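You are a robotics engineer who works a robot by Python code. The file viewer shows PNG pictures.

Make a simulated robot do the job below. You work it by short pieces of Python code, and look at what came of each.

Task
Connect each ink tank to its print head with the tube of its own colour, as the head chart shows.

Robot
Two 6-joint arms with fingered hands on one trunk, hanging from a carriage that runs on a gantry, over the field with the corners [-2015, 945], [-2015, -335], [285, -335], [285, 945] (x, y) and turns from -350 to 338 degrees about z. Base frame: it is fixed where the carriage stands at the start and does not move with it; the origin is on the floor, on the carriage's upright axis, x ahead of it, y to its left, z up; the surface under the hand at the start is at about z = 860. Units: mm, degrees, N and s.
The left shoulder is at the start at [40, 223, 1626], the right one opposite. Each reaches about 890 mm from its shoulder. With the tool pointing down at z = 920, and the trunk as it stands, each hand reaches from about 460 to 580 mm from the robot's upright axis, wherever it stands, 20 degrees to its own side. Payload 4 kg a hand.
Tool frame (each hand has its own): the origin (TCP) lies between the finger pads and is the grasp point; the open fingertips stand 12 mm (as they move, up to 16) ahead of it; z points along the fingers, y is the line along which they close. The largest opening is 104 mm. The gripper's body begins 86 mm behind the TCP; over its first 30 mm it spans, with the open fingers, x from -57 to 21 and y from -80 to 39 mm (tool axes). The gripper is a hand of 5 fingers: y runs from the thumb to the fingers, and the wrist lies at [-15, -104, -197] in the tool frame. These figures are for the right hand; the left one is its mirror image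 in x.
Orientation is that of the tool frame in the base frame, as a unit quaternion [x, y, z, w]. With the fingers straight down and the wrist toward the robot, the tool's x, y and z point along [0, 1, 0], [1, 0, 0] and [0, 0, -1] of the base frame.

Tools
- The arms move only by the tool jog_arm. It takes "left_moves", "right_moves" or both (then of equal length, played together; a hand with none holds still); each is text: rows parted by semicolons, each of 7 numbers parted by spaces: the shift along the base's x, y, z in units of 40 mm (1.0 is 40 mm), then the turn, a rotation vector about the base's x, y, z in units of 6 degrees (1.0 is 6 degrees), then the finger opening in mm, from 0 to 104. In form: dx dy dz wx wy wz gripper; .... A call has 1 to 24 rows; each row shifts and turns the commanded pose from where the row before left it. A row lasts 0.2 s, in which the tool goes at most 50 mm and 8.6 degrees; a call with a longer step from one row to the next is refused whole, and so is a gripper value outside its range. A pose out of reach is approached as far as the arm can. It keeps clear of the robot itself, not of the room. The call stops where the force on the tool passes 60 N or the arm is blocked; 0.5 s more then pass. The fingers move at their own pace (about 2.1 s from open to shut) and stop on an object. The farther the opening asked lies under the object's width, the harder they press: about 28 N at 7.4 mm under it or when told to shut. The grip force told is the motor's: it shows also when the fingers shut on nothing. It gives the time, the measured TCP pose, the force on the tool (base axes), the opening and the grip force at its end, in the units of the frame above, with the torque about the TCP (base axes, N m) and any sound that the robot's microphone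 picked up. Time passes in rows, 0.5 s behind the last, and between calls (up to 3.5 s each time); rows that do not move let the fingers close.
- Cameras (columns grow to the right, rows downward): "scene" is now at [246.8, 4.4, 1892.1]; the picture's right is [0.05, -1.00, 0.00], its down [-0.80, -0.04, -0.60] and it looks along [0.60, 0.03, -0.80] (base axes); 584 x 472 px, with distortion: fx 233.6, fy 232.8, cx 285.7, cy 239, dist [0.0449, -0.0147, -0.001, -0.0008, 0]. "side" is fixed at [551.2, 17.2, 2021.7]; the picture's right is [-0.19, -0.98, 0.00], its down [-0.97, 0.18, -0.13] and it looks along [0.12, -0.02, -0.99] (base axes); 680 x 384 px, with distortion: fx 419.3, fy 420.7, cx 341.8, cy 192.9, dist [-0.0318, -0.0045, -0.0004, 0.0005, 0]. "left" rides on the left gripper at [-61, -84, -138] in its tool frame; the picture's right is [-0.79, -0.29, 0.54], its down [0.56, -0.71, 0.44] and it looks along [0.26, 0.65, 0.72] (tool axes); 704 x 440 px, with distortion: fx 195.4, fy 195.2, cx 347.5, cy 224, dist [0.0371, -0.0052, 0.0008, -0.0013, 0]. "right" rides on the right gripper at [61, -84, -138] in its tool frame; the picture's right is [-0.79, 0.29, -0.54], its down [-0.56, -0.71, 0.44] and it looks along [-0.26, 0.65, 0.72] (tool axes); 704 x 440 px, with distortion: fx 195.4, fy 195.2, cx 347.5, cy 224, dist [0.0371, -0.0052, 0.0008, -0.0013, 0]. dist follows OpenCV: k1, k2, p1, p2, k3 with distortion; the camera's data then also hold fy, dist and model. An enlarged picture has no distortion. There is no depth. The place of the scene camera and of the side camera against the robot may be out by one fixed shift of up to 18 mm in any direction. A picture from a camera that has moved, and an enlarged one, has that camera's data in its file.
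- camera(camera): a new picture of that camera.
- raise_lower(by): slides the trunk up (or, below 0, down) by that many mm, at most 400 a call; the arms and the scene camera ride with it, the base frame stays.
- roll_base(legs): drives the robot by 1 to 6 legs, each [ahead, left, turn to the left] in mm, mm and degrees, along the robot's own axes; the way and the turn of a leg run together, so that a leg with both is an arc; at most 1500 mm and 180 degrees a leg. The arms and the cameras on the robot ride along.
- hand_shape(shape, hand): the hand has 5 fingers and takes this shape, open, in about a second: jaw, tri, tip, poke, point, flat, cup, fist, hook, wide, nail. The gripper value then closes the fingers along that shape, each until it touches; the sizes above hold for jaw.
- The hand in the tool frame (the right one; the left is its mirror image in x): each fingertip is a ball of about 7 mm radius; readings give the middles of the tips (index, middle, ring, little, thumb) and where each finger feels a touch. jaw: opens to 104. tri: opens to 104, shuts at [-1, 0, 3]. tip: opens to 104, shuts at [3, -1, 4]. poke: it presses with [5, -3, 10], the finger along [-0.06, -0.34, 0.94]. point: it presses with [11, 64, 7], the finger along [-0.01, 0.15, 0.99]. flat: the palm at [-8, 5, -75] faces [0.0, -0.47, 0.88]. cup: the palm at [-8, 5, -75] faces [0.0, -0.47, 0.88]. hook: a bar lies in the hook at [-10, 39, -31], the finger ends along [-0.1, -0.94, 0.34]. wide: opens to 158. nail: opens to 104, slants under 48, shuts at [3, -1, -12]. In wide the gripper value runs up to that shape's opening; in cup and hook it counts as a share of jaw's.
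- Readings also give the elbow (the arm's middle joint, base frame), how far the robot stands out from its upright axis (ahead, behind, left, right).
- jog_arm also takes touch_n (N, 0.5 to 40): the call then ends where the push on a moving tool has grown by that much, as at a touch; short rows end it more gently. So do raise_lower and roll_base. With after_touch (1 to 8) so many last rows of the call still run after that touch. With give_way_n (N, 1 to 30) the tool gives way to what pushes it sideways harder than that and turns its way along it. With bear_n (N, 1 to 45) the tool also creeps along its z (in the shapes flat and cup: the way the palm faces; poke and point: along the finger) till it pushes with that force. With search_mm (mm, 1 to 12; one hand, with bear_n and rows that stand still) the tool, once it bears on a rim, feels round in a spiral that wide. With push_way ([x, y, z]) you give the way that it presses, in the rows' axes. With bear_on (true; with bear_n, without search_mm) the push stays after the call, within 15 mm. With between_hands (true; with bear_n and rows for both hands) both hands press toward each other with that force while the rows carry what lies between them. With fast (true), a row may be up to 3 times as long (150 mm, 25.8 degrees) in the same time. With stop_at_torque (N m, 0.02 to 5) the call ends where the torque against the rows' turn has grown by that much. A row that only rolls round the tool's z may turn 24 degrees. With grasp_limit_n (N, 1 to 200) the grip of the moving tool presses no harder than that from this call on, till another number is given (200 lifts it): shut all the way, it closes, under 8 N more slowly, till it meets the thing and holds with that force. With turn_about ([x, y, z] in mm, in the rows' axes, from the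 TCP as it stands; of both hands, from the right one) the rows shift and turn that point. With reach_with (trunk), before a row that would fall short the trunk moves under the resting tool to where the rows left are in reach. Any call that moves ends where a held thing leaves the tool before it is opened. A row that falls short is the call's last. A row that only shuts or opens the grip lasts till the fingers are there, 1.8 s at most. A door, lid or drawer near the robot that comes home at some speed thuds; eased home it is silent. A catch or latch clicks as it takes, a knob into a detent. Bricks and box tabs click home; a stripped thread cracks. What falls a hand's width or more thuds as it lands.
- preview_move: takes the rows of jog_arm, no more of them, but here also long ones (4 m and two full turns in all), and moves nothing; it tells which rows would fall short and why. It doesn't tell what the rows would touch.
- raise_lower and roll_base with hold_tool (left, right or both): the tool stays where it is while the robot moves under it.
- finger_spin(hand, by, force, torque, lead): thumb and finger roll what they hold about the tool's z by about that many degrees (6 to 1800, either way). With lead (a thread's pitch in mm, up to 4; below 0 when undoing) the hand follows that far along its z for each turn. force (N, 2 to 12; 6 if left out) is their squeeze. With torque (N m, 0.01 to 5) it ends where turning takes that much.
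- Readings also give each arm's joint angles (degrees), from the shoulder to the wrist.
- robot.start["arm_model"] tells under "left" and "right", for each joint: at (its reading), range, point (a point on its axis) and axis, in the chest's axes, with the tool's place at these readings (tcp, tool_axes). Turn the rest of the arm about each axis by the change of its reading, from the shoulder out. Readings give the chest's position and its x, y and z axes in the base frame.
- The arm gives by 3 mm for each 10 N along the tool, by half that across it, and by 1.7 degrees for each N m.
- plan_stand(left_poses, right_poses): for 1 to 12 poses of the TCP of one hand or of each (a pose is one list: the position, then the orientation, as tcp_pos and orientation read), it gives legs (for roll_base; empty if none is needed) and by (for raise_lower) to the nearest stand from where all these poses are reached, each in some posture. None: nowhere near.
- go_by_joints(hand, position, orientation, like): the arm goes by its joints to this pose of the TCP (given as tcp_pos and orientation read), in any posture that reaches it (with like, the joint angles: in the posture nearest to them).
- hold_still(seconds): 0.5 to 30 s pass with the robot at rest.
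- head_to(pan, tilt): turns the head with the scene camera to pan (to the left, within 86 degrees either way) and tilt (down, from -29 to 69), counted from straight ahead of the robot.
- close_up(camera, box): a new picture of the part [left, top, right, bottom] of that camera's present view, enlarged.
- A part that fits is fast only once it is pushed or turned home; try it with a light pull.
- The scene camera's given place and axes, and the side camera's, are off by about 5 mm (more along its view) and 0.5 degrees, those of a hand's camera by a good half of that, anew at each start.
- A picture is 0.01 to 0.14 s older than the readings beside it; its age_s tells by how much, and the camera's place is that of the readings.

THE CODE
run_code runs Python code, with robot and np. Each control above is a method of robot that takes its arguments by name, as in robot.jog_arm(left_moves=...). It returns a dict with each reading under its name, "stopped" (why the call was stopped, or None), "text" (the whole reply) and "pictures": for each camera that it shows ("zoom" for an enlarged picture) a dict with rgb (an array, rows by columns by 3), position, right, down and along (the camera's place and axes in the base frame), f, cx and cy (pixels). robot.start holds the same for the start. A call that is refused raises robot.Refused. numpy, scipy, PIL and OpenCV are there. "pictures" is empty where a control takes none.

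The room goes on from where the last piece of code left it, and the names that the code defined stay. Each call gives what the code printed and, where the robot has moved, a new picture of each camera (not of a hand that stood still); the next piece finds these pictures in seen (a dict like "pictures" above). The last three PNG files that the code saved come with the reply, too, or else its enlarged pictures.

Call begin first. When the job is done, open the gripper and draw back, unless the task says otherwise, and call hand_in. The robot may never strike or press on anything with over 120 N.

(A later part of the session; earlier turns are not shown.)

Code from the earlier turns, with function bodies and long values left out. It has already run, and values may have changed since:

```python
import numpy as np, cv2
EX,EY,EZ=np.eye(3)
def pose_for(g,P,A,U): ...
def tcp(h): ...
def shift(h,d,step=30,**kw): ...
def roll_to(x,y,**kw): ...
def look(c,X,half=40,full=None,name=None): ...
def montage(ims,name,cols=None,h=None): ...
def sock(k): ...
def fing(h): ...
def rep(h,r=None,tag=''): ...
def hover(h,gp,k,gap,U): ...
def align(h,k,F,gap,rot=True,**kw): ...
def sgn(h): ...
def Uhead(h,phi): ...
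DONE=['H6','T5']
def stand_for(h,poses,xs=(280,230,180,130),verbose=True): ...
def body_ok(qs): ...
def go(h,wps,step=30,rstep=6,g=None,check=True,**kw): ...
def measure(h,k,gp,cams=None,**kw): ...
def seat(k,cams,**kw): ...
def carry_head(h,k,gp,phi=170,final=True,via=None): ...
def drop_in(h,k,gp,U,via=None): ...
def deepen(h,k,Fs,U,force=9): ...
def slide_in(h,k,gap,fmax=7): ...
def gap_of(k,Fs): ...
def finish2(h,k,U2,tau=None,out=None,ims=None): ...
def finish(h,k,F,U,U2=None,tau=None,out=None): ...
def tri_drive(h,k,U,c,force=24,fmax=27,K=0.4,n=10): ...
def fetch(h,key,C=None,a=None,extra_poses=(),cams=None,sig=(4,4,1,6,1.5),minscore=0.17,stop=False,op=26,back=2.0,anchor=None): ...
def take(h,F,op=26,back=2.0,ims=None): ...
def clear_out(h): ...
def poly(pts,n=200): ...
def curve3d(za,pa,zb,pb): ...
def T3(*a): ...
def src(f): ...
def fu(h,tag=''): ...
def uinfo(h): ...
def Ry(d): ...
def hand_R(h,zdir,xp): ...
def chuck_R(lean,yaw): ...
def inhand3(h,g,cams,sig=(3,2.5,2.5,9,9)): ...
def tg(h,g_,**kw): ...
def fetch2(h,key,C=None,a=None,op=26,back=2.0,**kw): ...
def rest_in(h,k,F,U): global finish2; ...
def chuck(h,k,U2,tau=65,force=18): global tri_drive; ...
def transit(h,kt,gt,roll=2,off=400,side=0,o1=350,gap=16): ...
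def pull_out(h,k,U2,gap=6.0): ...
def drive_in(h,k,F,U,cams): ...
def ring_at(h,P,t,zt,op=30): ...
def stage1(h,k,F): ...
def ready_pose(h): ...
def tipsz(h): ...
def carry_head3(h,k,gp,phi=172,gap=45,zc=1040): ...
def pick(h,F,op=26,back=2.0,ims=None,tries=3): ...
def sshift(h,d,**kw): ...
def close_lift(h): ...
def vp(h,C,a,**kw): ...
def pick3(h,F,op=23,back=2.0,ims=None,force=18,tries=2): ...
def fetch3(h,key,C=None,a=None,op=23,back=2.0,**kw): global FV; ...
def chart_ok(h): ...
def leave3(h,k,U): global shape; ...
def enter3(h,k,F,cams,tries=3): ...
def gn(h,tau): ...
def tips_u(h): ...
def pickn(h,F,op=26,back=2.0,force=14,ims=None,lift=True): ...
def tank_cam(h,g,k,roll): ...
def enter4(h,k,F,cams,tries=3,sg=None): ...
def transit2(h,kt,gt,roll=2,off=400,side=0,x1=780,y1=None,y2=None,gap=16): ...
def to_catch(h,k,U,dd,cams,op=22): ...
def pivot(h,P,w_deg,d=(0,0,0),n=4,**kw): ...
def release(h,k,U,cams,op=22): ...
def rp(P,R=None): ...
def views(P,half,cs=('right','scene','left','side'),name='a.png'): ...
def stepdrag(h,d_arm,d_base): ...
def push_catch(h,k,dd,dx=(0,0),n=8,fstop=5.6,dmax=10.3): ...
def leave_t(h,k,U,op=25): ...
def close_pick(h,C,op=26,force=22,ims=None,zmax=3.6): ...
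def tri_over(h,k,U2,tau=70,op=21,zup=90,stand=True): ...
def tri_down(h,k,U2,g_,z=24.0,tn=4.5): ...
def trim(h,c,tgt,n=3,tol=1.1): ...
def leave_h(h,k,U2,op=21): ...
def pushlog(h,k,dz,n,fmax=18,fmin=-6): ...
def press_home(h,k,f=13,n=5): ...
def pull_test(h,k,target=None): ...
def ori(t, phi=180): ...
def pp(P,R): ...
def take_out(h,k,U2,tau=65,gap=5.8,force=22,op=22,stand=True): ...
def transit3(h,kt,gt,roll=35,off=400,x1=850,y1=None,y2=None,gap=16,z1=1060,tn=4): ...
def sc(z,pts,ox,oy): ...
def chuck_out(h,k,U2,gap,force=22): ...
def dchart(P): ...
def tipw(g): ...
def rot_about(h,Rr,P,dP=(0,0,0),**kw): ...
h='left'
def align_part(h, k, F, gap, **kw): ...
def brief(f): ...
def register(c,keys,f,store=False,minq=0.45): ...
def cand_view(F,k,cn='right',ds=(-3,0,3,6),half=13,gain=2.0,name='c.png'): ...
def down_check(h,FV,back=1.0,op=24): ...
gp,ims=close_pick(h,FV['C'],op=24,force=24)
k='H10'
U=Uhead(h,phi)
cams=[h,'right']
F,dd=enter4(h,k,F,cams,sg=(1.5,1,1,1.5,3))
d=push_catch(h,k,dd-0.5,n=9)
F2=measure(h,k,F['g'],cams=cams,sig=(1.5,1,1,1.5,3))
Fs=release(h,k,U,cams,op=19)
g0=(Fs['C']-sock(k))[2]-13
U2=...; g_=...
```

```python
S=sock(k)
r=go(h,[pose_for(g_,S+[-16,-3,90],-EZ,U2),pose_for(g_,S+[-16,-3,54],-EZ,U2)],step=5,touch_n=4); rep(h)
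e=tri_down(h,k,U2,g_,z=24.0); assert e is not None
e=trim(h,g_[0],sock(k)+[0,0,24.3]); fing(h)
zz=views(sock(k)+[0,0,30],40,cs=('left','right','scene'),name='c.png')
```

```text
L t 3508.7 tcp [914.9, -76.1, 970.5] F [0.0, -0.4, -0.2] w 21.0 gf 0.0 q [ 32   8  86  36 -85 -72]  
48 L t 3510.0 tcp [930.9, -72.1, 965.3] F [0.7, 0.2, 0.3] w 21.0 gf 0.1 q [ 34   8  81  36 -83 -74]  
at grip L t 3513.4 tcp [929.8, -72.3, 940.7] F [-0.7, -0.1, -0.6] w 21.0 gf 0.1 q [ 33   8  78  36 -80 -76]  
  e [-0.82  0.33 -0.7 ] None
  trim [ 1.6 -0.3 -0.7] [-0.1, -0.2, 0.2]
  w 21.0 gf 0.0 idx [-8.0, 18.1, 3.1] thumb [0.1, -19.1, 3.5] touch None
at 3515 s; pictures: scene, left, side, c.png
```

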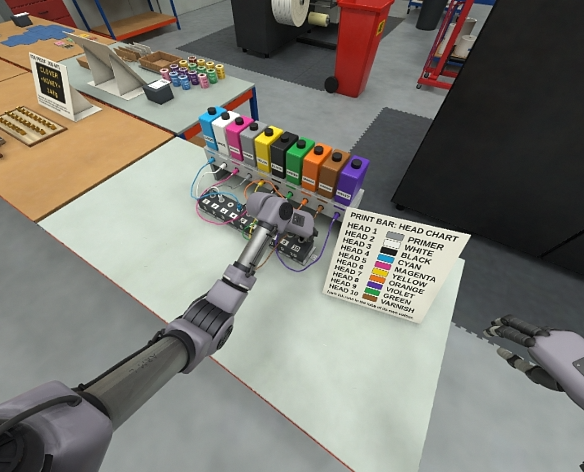

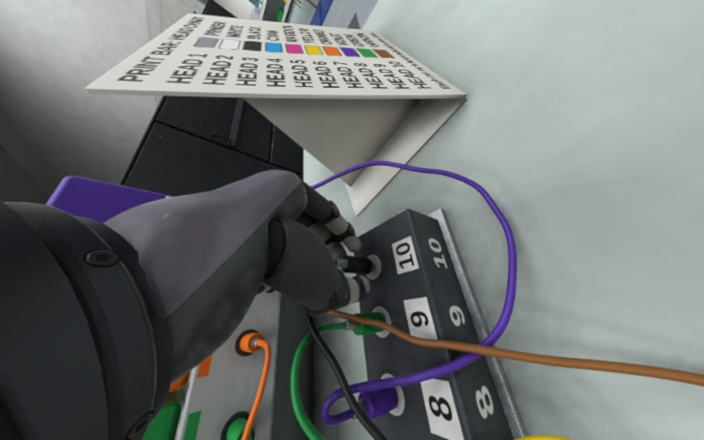

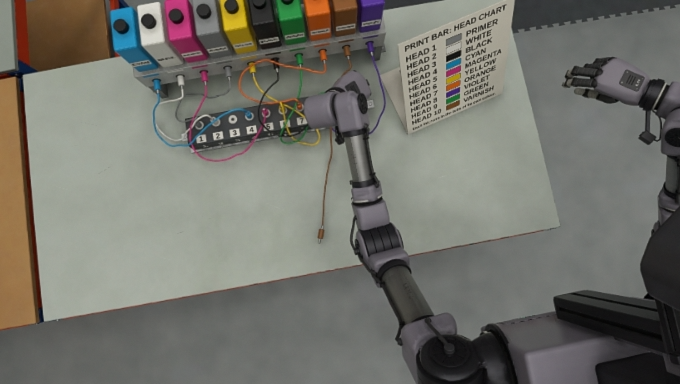

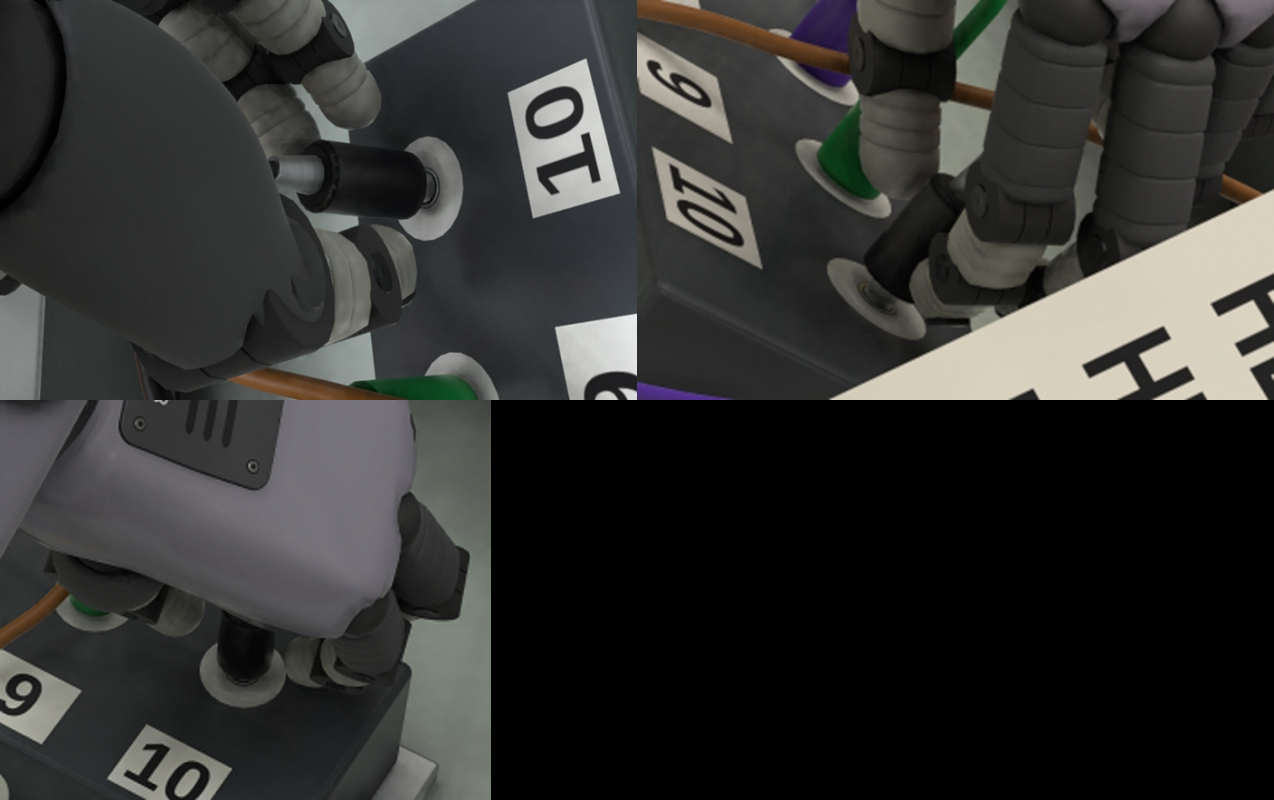

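```python
gt=chuck_out(h,k,U2,g0); print(gt)
p,R=tcp(h); C=p+R@gt[0]
r=go(h,[(p+[-10,0,1040-C[2]],R),(p+[-65,0,1080-C[2]],R)],step=10); fing(h)
roll_to(90,-180); fing(h); rep(h)
z1=look('side',[820,100,950],260)
roll_to(200,-15); fing(h); rep(h)
z2=look('side',[820,100,950],260)
montage([z1['rgb'],z2['rgb']],'c.png',2,h=400)
```

```text
w 2.5 gf 15.4 idx [-5.7, 10.6, 4.8] thumb [1.9, -11.5, 2.9] touch [[-4.6, 5.7, 5.3], [0.4, -6.9, 3.0]] [[6.3, 4.5, 1.9]]
chucked L t 3517.0 tcp [931.9, -73.2, 941.0] F [-0.3, -1.1, -0.5] w 2.5 gf 15.4 q [ 33   8  77  36 -80 -77]  
out L t 3519.4 tcp [932.8, -71.3, 961.3] F [-0.2, 0.1, 0.8] w 2.9 gf 15.3 q [ 34   8  80  36 -83 -75]  
  w 2.9 gf 15.3 idx [-5.9, 12.7, 4.7] thumb [1.9, -11.0, 3.0] touch [[-5.2, 8.4, 4.9], [-1.2, -6.2, 3.3]] [[5.5, 4.3, 2.7]]
 L t 3521.0 tcp [931.3, -72.6, 982.8] F [0.7, 0.2, -0.7] w 3.2 gf 15.3 q [ 35   8  82  36 -85 -73]  
  w 3.2 gf 15.3 idx [-5.9, 12.7, 4.7] thumb [1.9, -11.0, 3.0] touch [[-4.7, 8.3, 5.2], [-1.3, -5.8, 2.4]] [[5.7, 5.8, 1.2]]
inhand3 [array([-3.55,  1.15,  8.11]), array([-0.29, -0.07,  0.95]), array([-0.96,  0.  , -0.29])] [0.3, 0.32] [ 2.93 -1.41]
(array([-3.55,  1.15,  8.11]), array([-0.29, -0.07,  0.95]), array([-0.96,  0.  , -0.29]))
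  w 1.6 gf 15.2 idx [-5.9, 12.7, 4.7] thumb [0.8, -10.4, 3.1] touch [[-5.2, 7.2, 4.8], [-0.5, -5.4, 2.8]] [[5.3, 4.2, 3.6]]
rolled [86.8, -178.5, 1344.2] [87.7, -177.5, 0.0] None []
  w 1.6 gf 15.3 idx [-6.3, 10.8, 4.8] thumb [0.8, -10.4, 3.1] touch [[-4.4, 8.9, 5.5], [-0.9, -6.5, 3.5]] [[6.0, 3.9, 2.7]]
 L t 3526.7 tcp [674.0, 81.0, 1086.2] F [-0.6, 0.4, -0.9] w 1.6 gf 15.3 q [  33   12  107   42 -103  -58]  
rolled [202.3, -9.7, 1345.0] [201.8, -8.1, -0.2] None []
  w 1.6 gf 15.9 idx [-6.3, 10.8, 4.8] thumb [0.8, -10.4, 3.1] touch [[-5.7, 7.1, 5.4], [-1.2, -6.4, 2.6]] [[5.2, 3.6, 3.6]]
 L t 3528.6 tcp [787.5, 249.8, 1087.3] F [-0.8, 0.1, -0.4] w 1.6 gf 15.9 q [  33   12  107   42 -103  -58]
at 3529 s; pictures: scene, right, left, side, a.png, c.png
```

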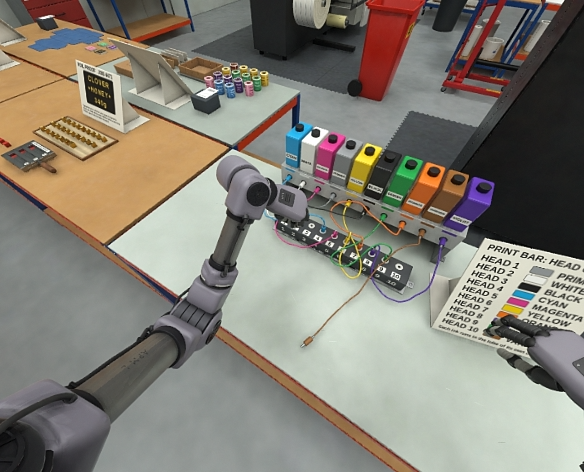

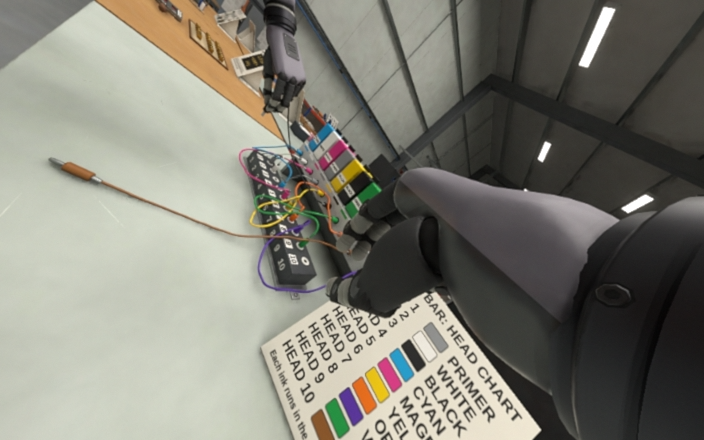

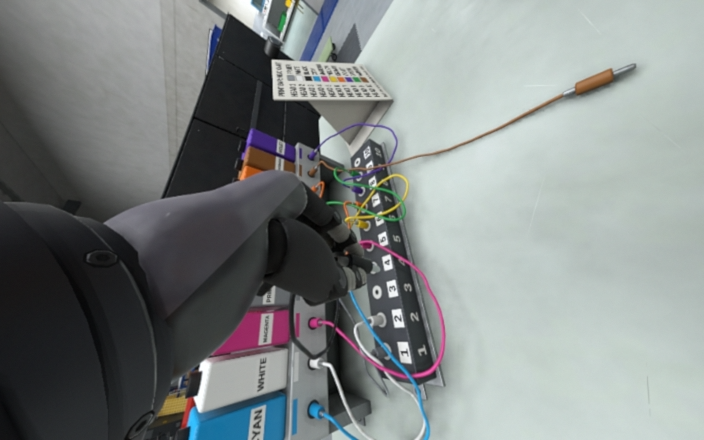

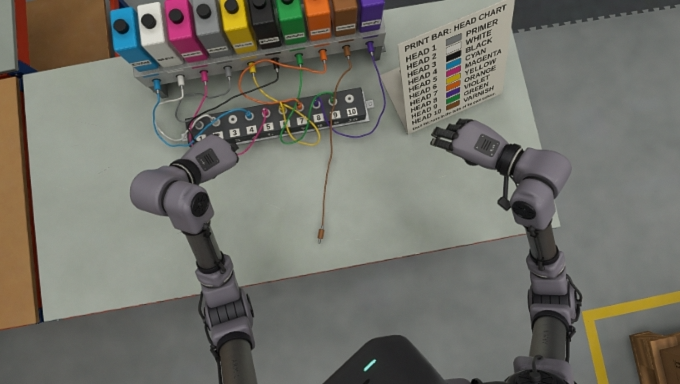

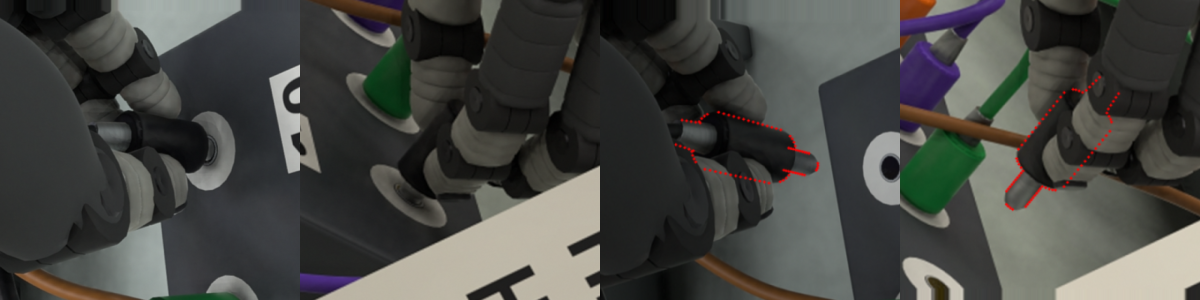

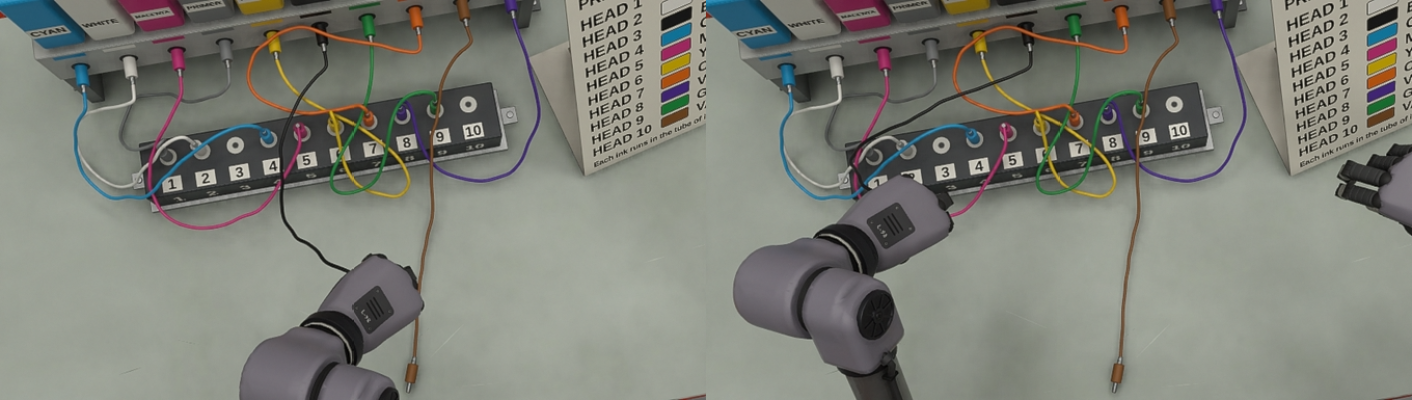

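```python
k='H3'; S=sock(k); U2=Uhead(h,163)
print(stand_for(h,[pose_for(gt,S+[0,0,12],-EZ,U2),pose_for(gt,S+[0,0,110],-EZ,U2)],xs=(280,)))
roll_to(280,10); fing(h)
go(h,[pose_for(gt,S+[-25,0,150],-EZ,U2)],step=10,rstep=3); rep(h)
zz=views(S+[-10,10,45],65,cs=('left','right','scene','side'),name='c.png')
```

```text
stand 0.7 280 -39 [[38, 14, 68, 48, -82, -81], [42, 15, 79, 49, -92, -71]]
(280, -38.50113613068805)
rolled [277.1, 8.9, 1345.6] [275.6, 10.7, -0.2] None []
  w 1.4 gf 15.5 idx [-6.3, 10.8, 4.8] thumb [0.8, -10.4, 3.1] touch [[-4.4, 6.9, 4.5], [-1.3, -6.2, 3.5]] [[5.7, 3.1, 2.5]]
 L t 3531.7 tcp [910.3, 252.5, 1073.5] F [-0.4, 0.0, -0.3] w 1.4 gf 15.3 q [ 40  10  92  45 -99 -62]
at 3532 s; pictures: scene, right, left, side, c.png
```

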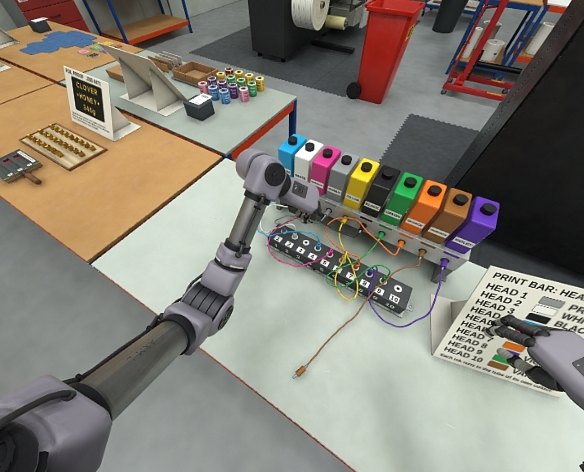

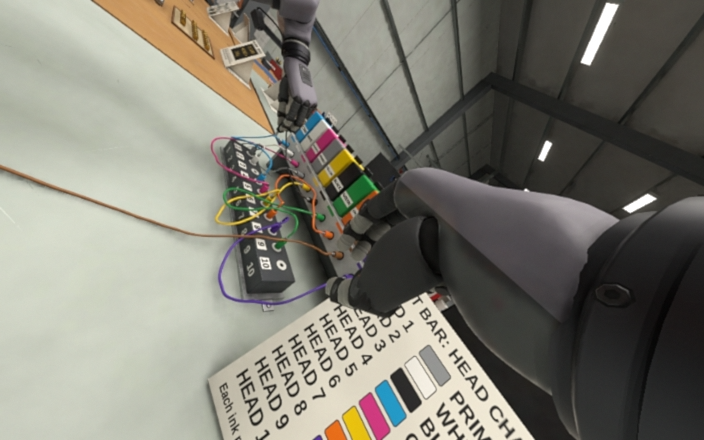

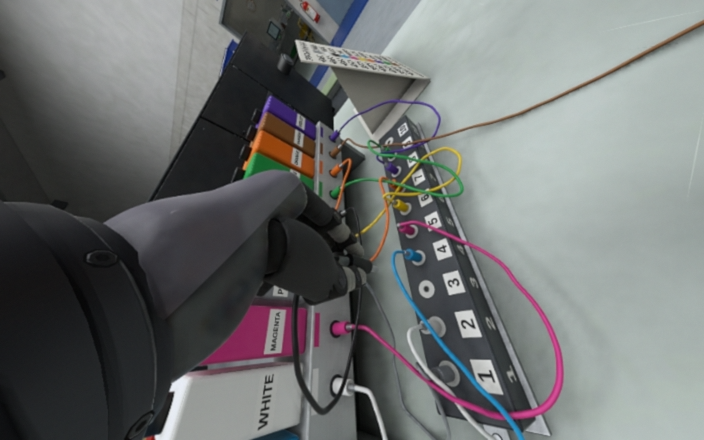

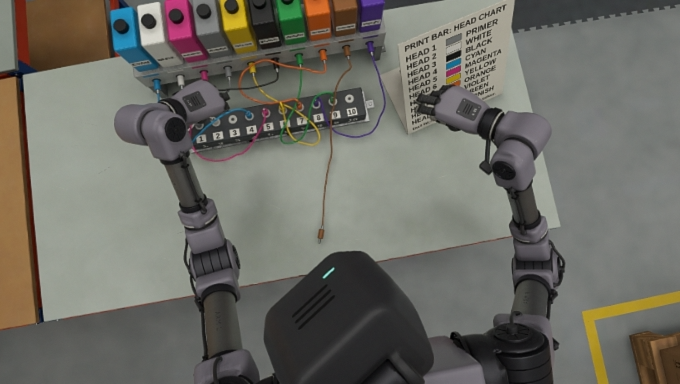

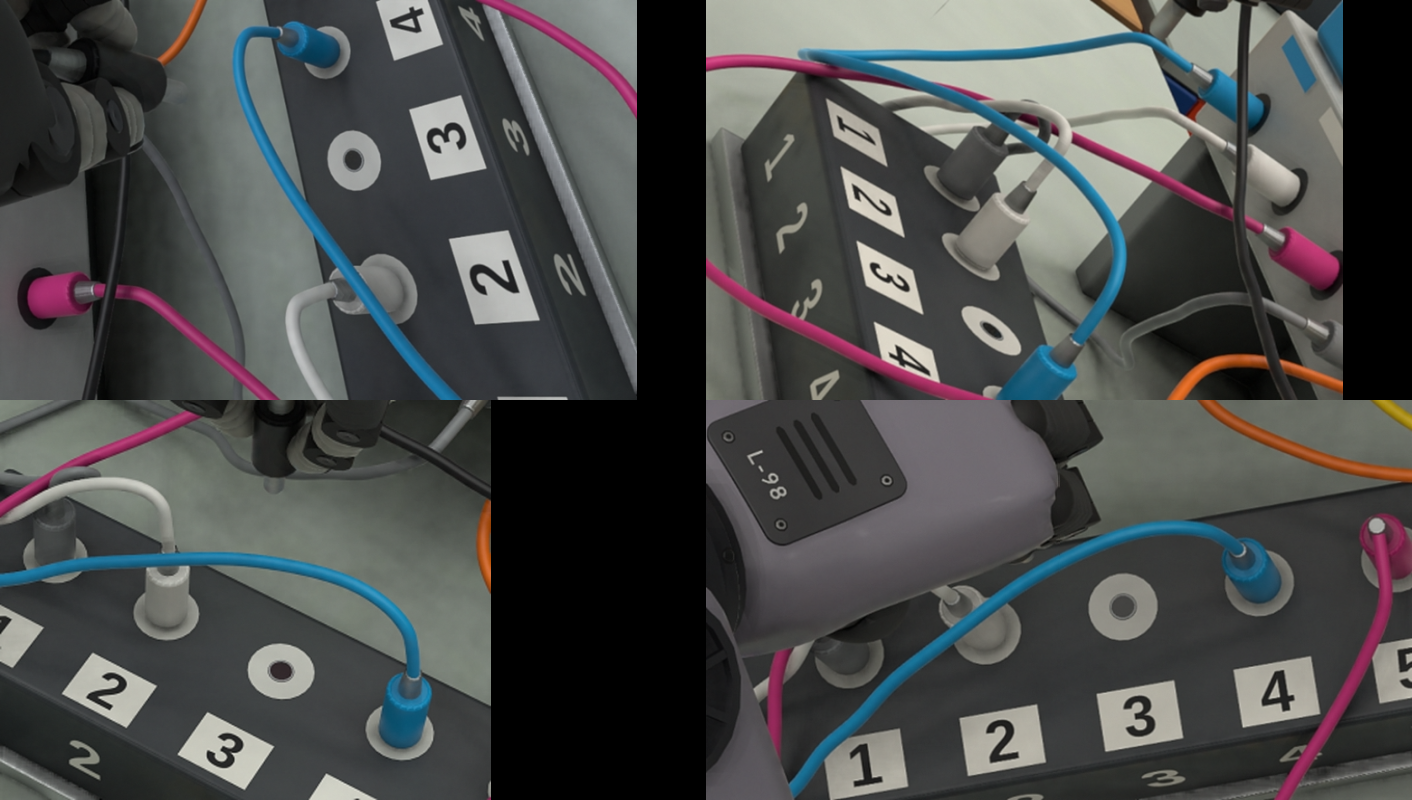

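```python
zl,zr,zc,zs=zz
pl=sc(zl,[(255,32),(238,60),(246,110),(272,165),(305,218),(350,275),(400,340),(445,395)],0,0)
pc=sc(zc,[(412,665),(403,620),(370,592),(310,570),(220,557),(130,561),(60,570),(5,581)],0,400)
pr=sc(zr,[(1082,335),(1110,295),(1120,255),(1105,210),(1065,165),(1010,125),(940,88),(870,65)],706,0)
curve3d(zl,pl,zc,pc); curve3d(zl,pl,zr,pr)
```

```text
(281.775, 35.36) [([931.0, 206.0, 965.0], 0.04), ([876.0, 245.0, 1047.0], 0.51)]
(262.99, 66.3) [([937.0, 216.0, 971.0], 0.14), ([905.0, 236.0, 1015.0], 0.35)]
(271.83, 121.55) [([957.0, 226.0, 945.0], 0.16), ([926.0, 241.0, 987.0], 0.34)]
(300.56, 182.325) [([1002.0, 231.0, 867.0], 0.07), ([925.0, 259.0, 979.0], 0.45)]
(337.025, 240.89) [([919.0, 276.0, 976.0], 0.57)]
(386.75, 303.875) [([910.0, 293.0, 973.0], 0.7)]
(442.0, 375.7) [([904.0, 311.0, 964.0], 0.82)]
(491.72499999999997, 436.47499999999997) [([900.0, 324.0, 955.0], 0.91)]
(281.775, 35.36) [([934.0, 203.0, 960.0], 0.05), ([913.0, 218.0, 992.0], 0.39)]
(262.99, 66.3) [([938.0, 216.0, 970.0], 0.15), ([927.0, 222.0, 985.0], 0.29)]
(271.83, 121.55) [([949.0, 230.0, 956.0], 0.1), ([930.0, 239.0, 982.0], 0.34)]
(300.56, 182.325) [([926.0, 259.0, 978.0], 0.44)]
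(337.025, 240.89) [([921.0, 276.0, 974.0], 0.54)]
(386.75, 303.875) [([913.0, 293.0, 968.0], 0.65)]
(442.0, 375.7) [([907.0, 311.0, 960.0], 0.75)]
(491.72499999999997, 436.47499999999997) [([901.0, 325.0, 953.0], 0.83)]
at 3532 s; pictures: none, as the robot has not moved
```

```python
r=go(h,[pose_for(gt,S+[22,0,115],-EZ,U2)],step=8,touch_n=4); rep(h)
r=go(h,[pose_for(gt,S+[22,0,50],-EZ,U2)],step=4,touch_n=4); rep(h); fing(h)
if not r['stopped']:
    r=go(h,[pose_for(gt,S+[0,0,48],-EZ,U2)],step=3,touch_n=4); rep(h); fing(h)
zz=views(S+[-5,0,35],55,cs=('left','right','scene'),name='c.png')
```

```text
L t 3534.5 tcp [955.5, 251.1, 1037.8] F [0.0, -0.4, 0.1] w 1.3 gf 15.3 q [ 45   8  75  42 -91 -71]  
 L t 3538.2 tcp [952.9, 251.8, 972.4] F [0.3, 0.1, -0.3] w 1.3 gf 15.6 q [ 42   8  68  42 -84 -77]  
  w 1.3 gf 15.6 idx [-5.2, 11.9, 5.0] thumb [0.8, -10.4, 3.1] touch [[-5.4, 8.3, 5.3], [-0.7, -5.8, 3.8]] [[5.9, 4.3, 1.4]]
 L t 3540.2 tcp [936.8, 251.2, 972.6] F [-0.1, -0.7, -0.2] w 1.3 gf 15.0 q [ 38   9  75  43 -85 -74]  
  w 1.3 gf 15.0 idx [-5.2, 11.9, 5.0] thumb [0.8, -10.4, 3.1] touch [[-5.3, 7.7, 4.2], [0.3, -6.2, 2.8]] [[5.9, 4.6, 1.8]]
at 3540 s; pictures: scene, left, side, c.png
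```

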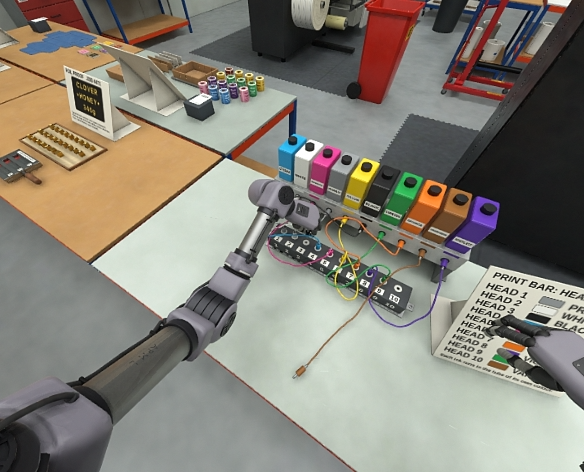

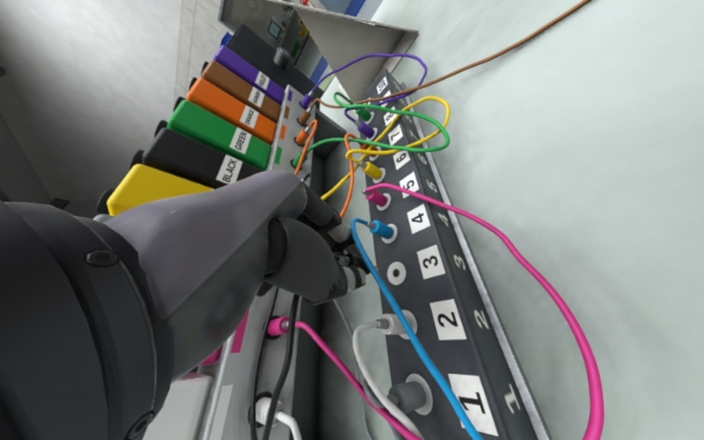

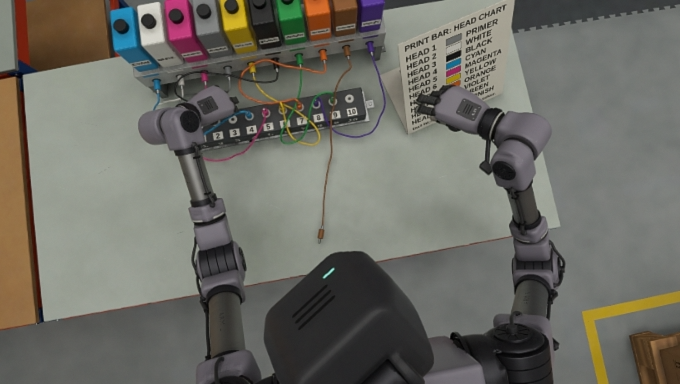

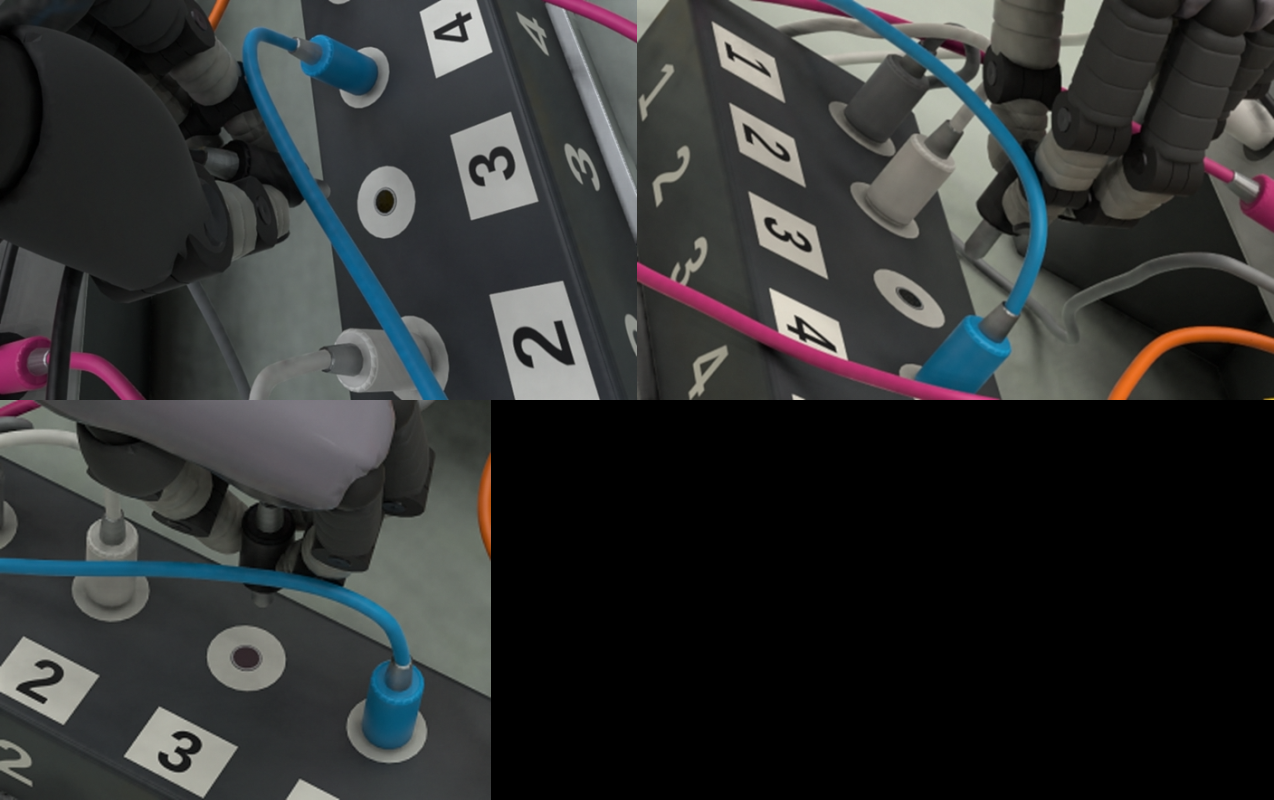

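```python
cams=[h,'right','scene']
F=measure(h,k,gt,cams=cams,sig=(2,2,2,5,6)); ims=list(F['ims'])
align(h,k,F,12,touch_n=4); rep(h); F=measure(h,k,F['g'],cams=cams,sig=(2,2,2,4,5)); montage(ims+F['ims'],'c.png',3,h=330); fing(h)
```

```text
[('left', [1.9, 0.3, 1.2], ['H3']), ('right', [-1.5, -0.3, 0.3], ['H3', 'H10']), ('scene', [0.2, 0.2, 0.0], ['H3', 'H10'])]
meas lat [ 5.12 -0.61  0.  ] gap 22.9 axis [ 0.05 -0.   -1.  ] ang 2.6 score [0.21, 0.33, 0.22] | inhand [ 10.71   3.23 -18.08] [  2.09 -44.94]
 L t 3541.1 tcp [932.5, 251.3, 961.5] F [0.4, 0.9, 0.9] w 1.3 gf 15.4 q [ 39   8  72  42 -86 -74]  
[('left', [2.1, 2.5, 0.6], ['H3']), ('right', [-1.5, -0.3, 0.3], ['H3', 'H10']), ('scene', [0.3, 0.3, 0.1], ['H3', 'H10'])]
meas lat [ 0.36 -0.28  0.  ] gap 12.1 axis [ 0. -0. -1.] ang 0.2 score [0.24, 0.22, 0.2] | inhand [  9.48   5.39 -17.87] [  2.29 -45.06]
  w 1.3 gf 15.4 idx [-5.2, 11.9, 5.0] thumb [0.8, -10.4, 3.1] touch [[-4.8, 8.1, 4.3], [0.1, -5.7, 3.4]] [[6.5, 4.4, 2.0]]
at 3541 s; pictures: scene, left, side, c.png
```

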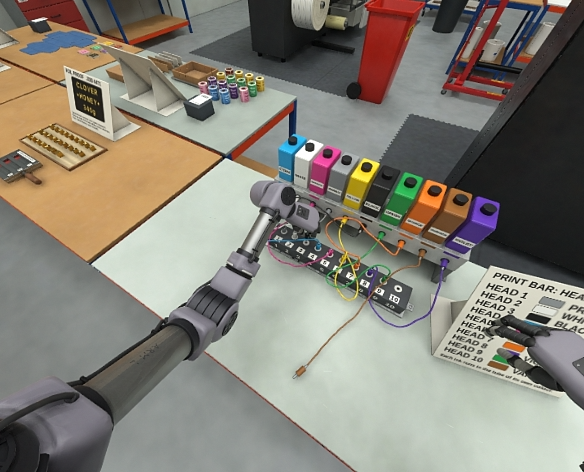

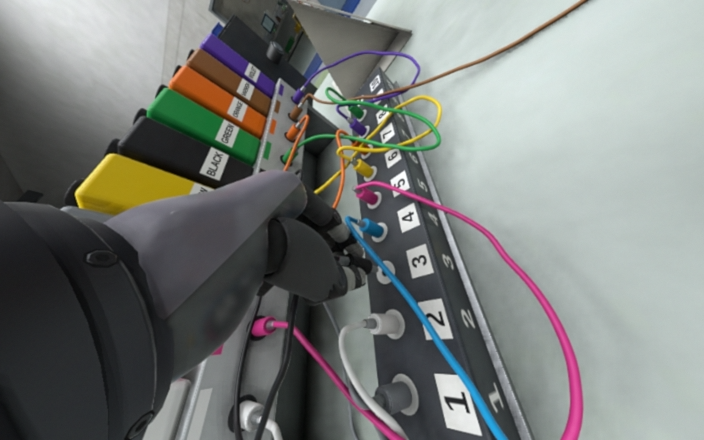

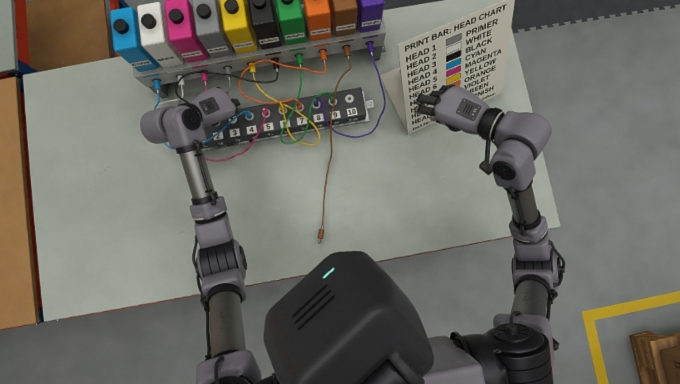

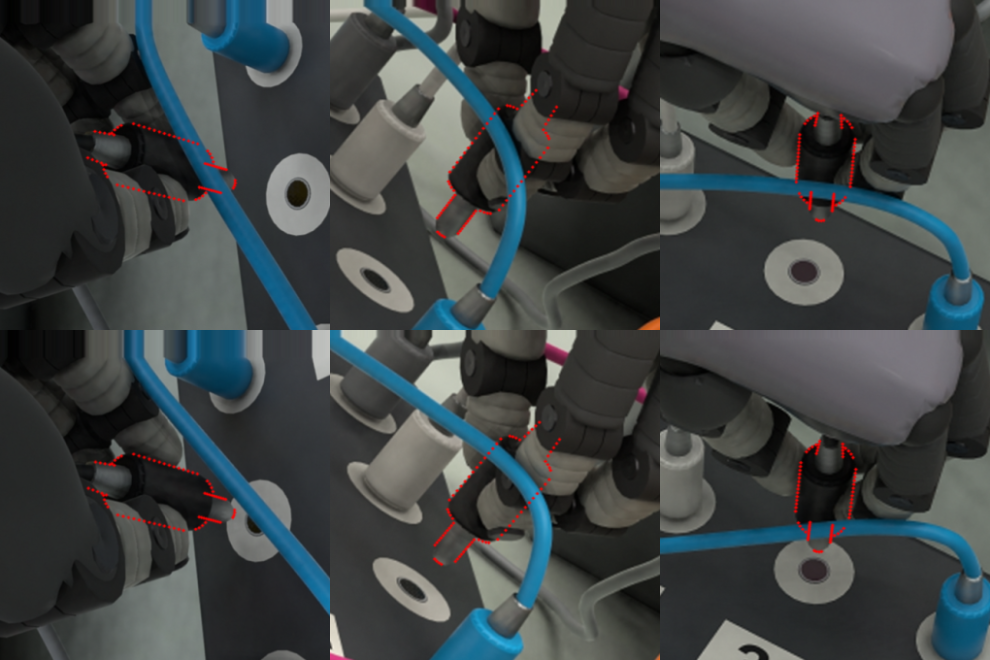

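```python
align(h,k,F,5,touch_n=4); rep(h); F=measure(h,k,F['g'],cams=cams,sig=(1.5,1.5,1.5,3,4)); 
zz=[look(c,sock(k)+[0,0,8],16) for c in cams]
montage(F['ims']+[np.clip(z['rgb']*1.5,0,255).astype(np.uint8)[:,(z['rgb'].shape[1]-z['rgb'].shape[0])//2:][:,:z['rgb'].shape[0]] for z in zz],'c.png',3,h=380); fing(h)
```

```text
L t 3541.9 tcp [932.2, 250.4, 953.9] F [-0.1, 1.7, -0.1] w 1.3 gf 16.1 q [ 39   8  72  42 -85 -75]  
[('left', [1.8, 0.8, 1.0], ['H3']), ('right', [-1.5, -0.3, 0.3], ['H3', 'H10']), ('scene', [0.3, 0.2, 0.1], ['H3', 'H10'])]
meas lat [ 0.79 -0.06  0.  ] gap 4.5 axis [ 0.  0. -1.] ang 0.3 score [0.26, 0.17, 0.22] | inhand [  8.93   2.71 -19.13] [  2.19 -45.14]
  w 1.3 gf 16.1 idx [-5.2, 11.9, 5.0] thumb [0.8, -10.4, 3.1] touch [[-5.5, 7.6, 5.5], [-0.3, -6.2, 2.8]] [[5.9, 4.2, 1.7]]
at 3542 s; pictures: scene, left, side, c.png
```

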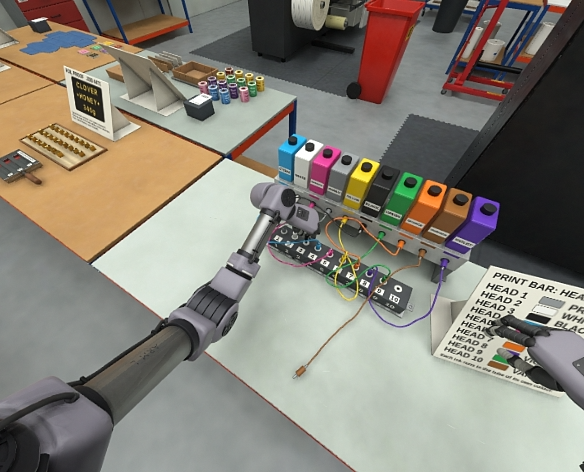

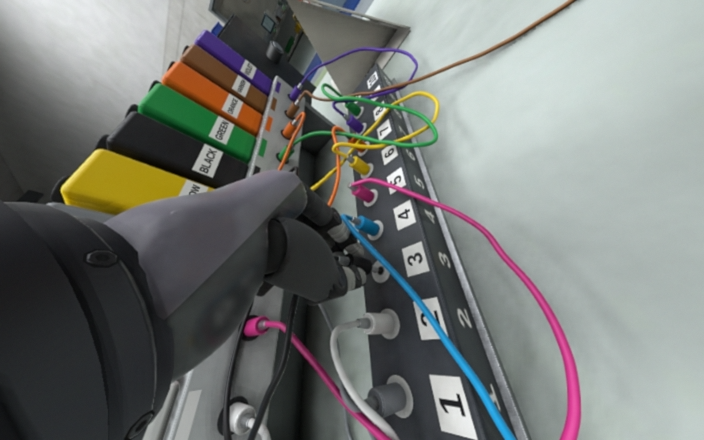

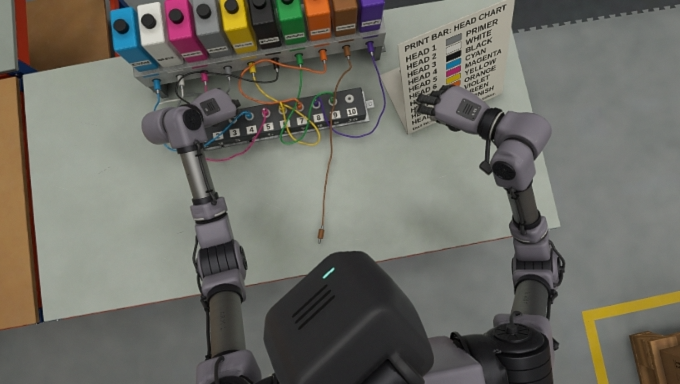

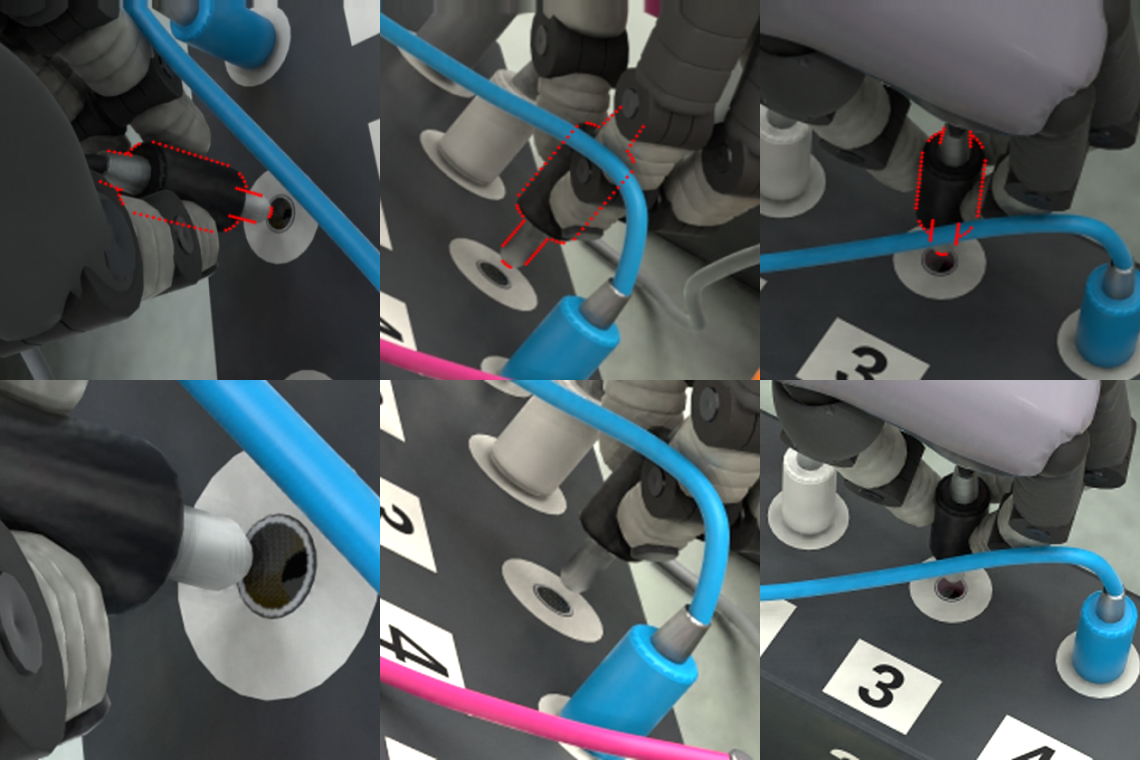

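```python
ok,F=drive_in(h,k,F,U2,cams); print(ok,DONE); rep(h)
```

```text
[('left', [1.0, 0.1, 0.7], ['H3']), ('right', [-1.4, -0.3, 0.4], ['H3', 'H10']), ('scene', [0.3, 0.1, 0.1], ['H3', 'H10'])]
meas lat [-0.55 -0.47  0.  ] gap 4.4 axis [-0.01  0.   -1.  ] ang 0.5 score [0.28, 0.15, 0.23] | inhand [  9.13   4.12 -19.12] [  2.06 -44.87]
[('left', [1.8, 1.3, 0.9], ['H3']), ('right', [-1.4, -0.3, 0.4], ['H3', 'H10']), ('scene', [0.2, 0.2, 0.0], ['H3', 'H10'])]
meas lat [0.01 0.65 0.  ] gap 2.5 axis [ 0.01  0.   -1.  ] ang 0.3 score [0.27, 0.15, 0.23] | inhand [ 11.29   4.09 -17.98] [  1.95 -45.19]
slide L t 3545.7 tcp [931.2, 251.8, 944.5] F [-0.5, -0.9, 0.1] w 0.0 gf 22.0 q [ 38   8  71  42 -84 -76] touch row 10 
depth 5.9 M [31. 13.  0.]
  push fa 13.3 fu 5.5 ft -0.3 | back 14.9 u 1.4 t 1.1 | Mu 115 Mt 75 | th [1.4, -7.6, 3.0] touch xx--x gf 24  
  push fa 9.2 fu 5.9 ft -1.2 | back 10.7 u 0.7 t 2.9 | Mu 140 Mt 71 | th [1.4, -7.6, 3.0] touch xx--x gf 24 ['heard: snap'] 
snap True
  home f 12.4 [];  eased 6.6
True ['H6', 'T5', 'H8', 'T10', 'H9', 'T7', 'T4', 'H1', 'T2', 'H2', 'T3', 'H5', 'T1', 'T8', 'H7', 'T9', 'T6', 'H4', 'H3']
 L t 3553.1 tcp [934.3, 255.0, 934.8] F [-4.3, -3.3, 6.6] w 0.0 gf 24.0 q [ 39   9  68  43 -83 -77]
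at 3553 s; pictures: scene, left, side, a.png
```

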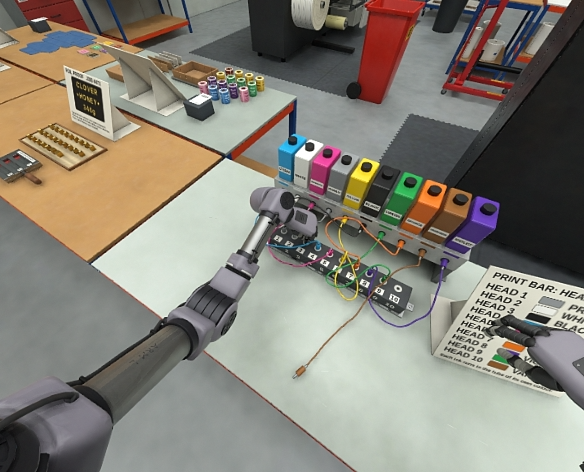

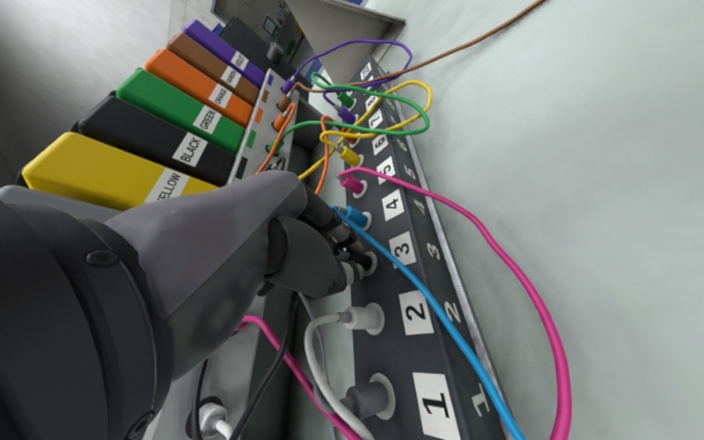

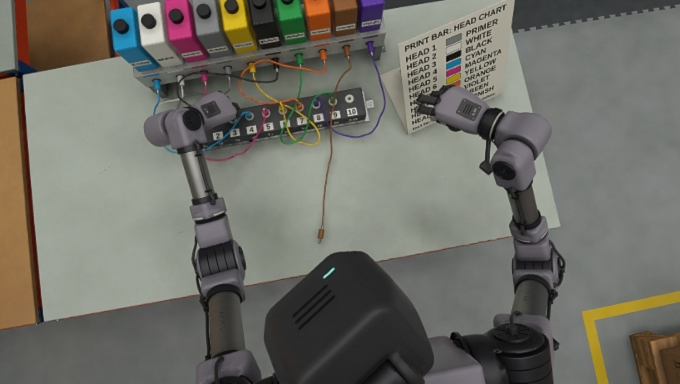

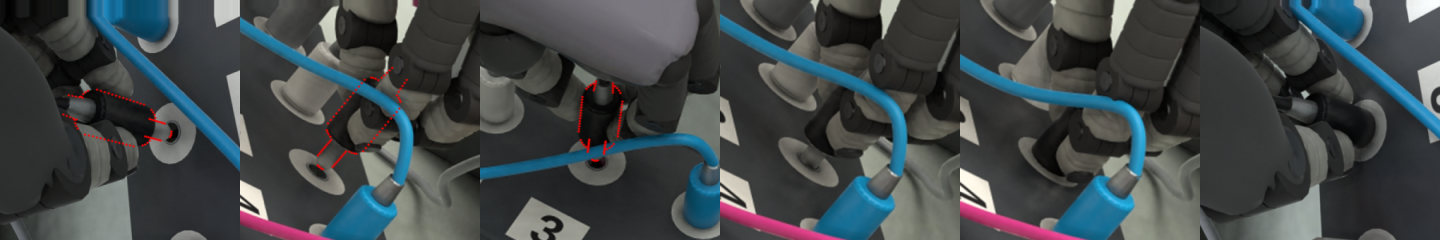

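```python
shift(h,[-2,-1.7,1],step=1); rep(h)
s_=leave_h(h,k,U2,op=17); print(s_)
zz=views(sock(k)+[0,0,45],70,cs=('left','right','scene'),name='c.png')
```

```text
L t 3553.9 tcp [932.8, 254.6, 934.9] F [-0.4, -0.9, 5.0] w 0.0 gf 23.9 q [ 38   8  68  43 -83 -77]  
open L t 3555.7 tcp [932.8, 254.4, 935.3] F [-0.4, -0.6, 0.6] w 20.4 gf 0.0 q [ 38   8  68  43 -83 -77]  
 L t 3557.7 tcp [930.7, 254.5, 962.5] F [0.7, 0.7, 1.0] w 18.9 gf 0.1 q [ 39   9  73  43 -86 -74]  
H3 shoulder gap -0.3 lat [ 0.04 -0.03  0.  ] axis [ 0.03 -0.02 -1.  ] [0.35, 0.31]
 L t 3559.5 tcp [931.1, 254.3, 997.3] F [0.4, 0.0, 0.3] w 18.9 gf 0.0 q [ 40   9  77  43 -90 -71]  
 L t 3561.6 tcp [922.2, 251.1, 1036.3] F [0.3, -0.4, 0.6] w 18.9 gf 0.1 q [ 40  10  84  44 -96 -66]  
None
at 3562 s; pictures: scene, left, side, a.png, c.png
```

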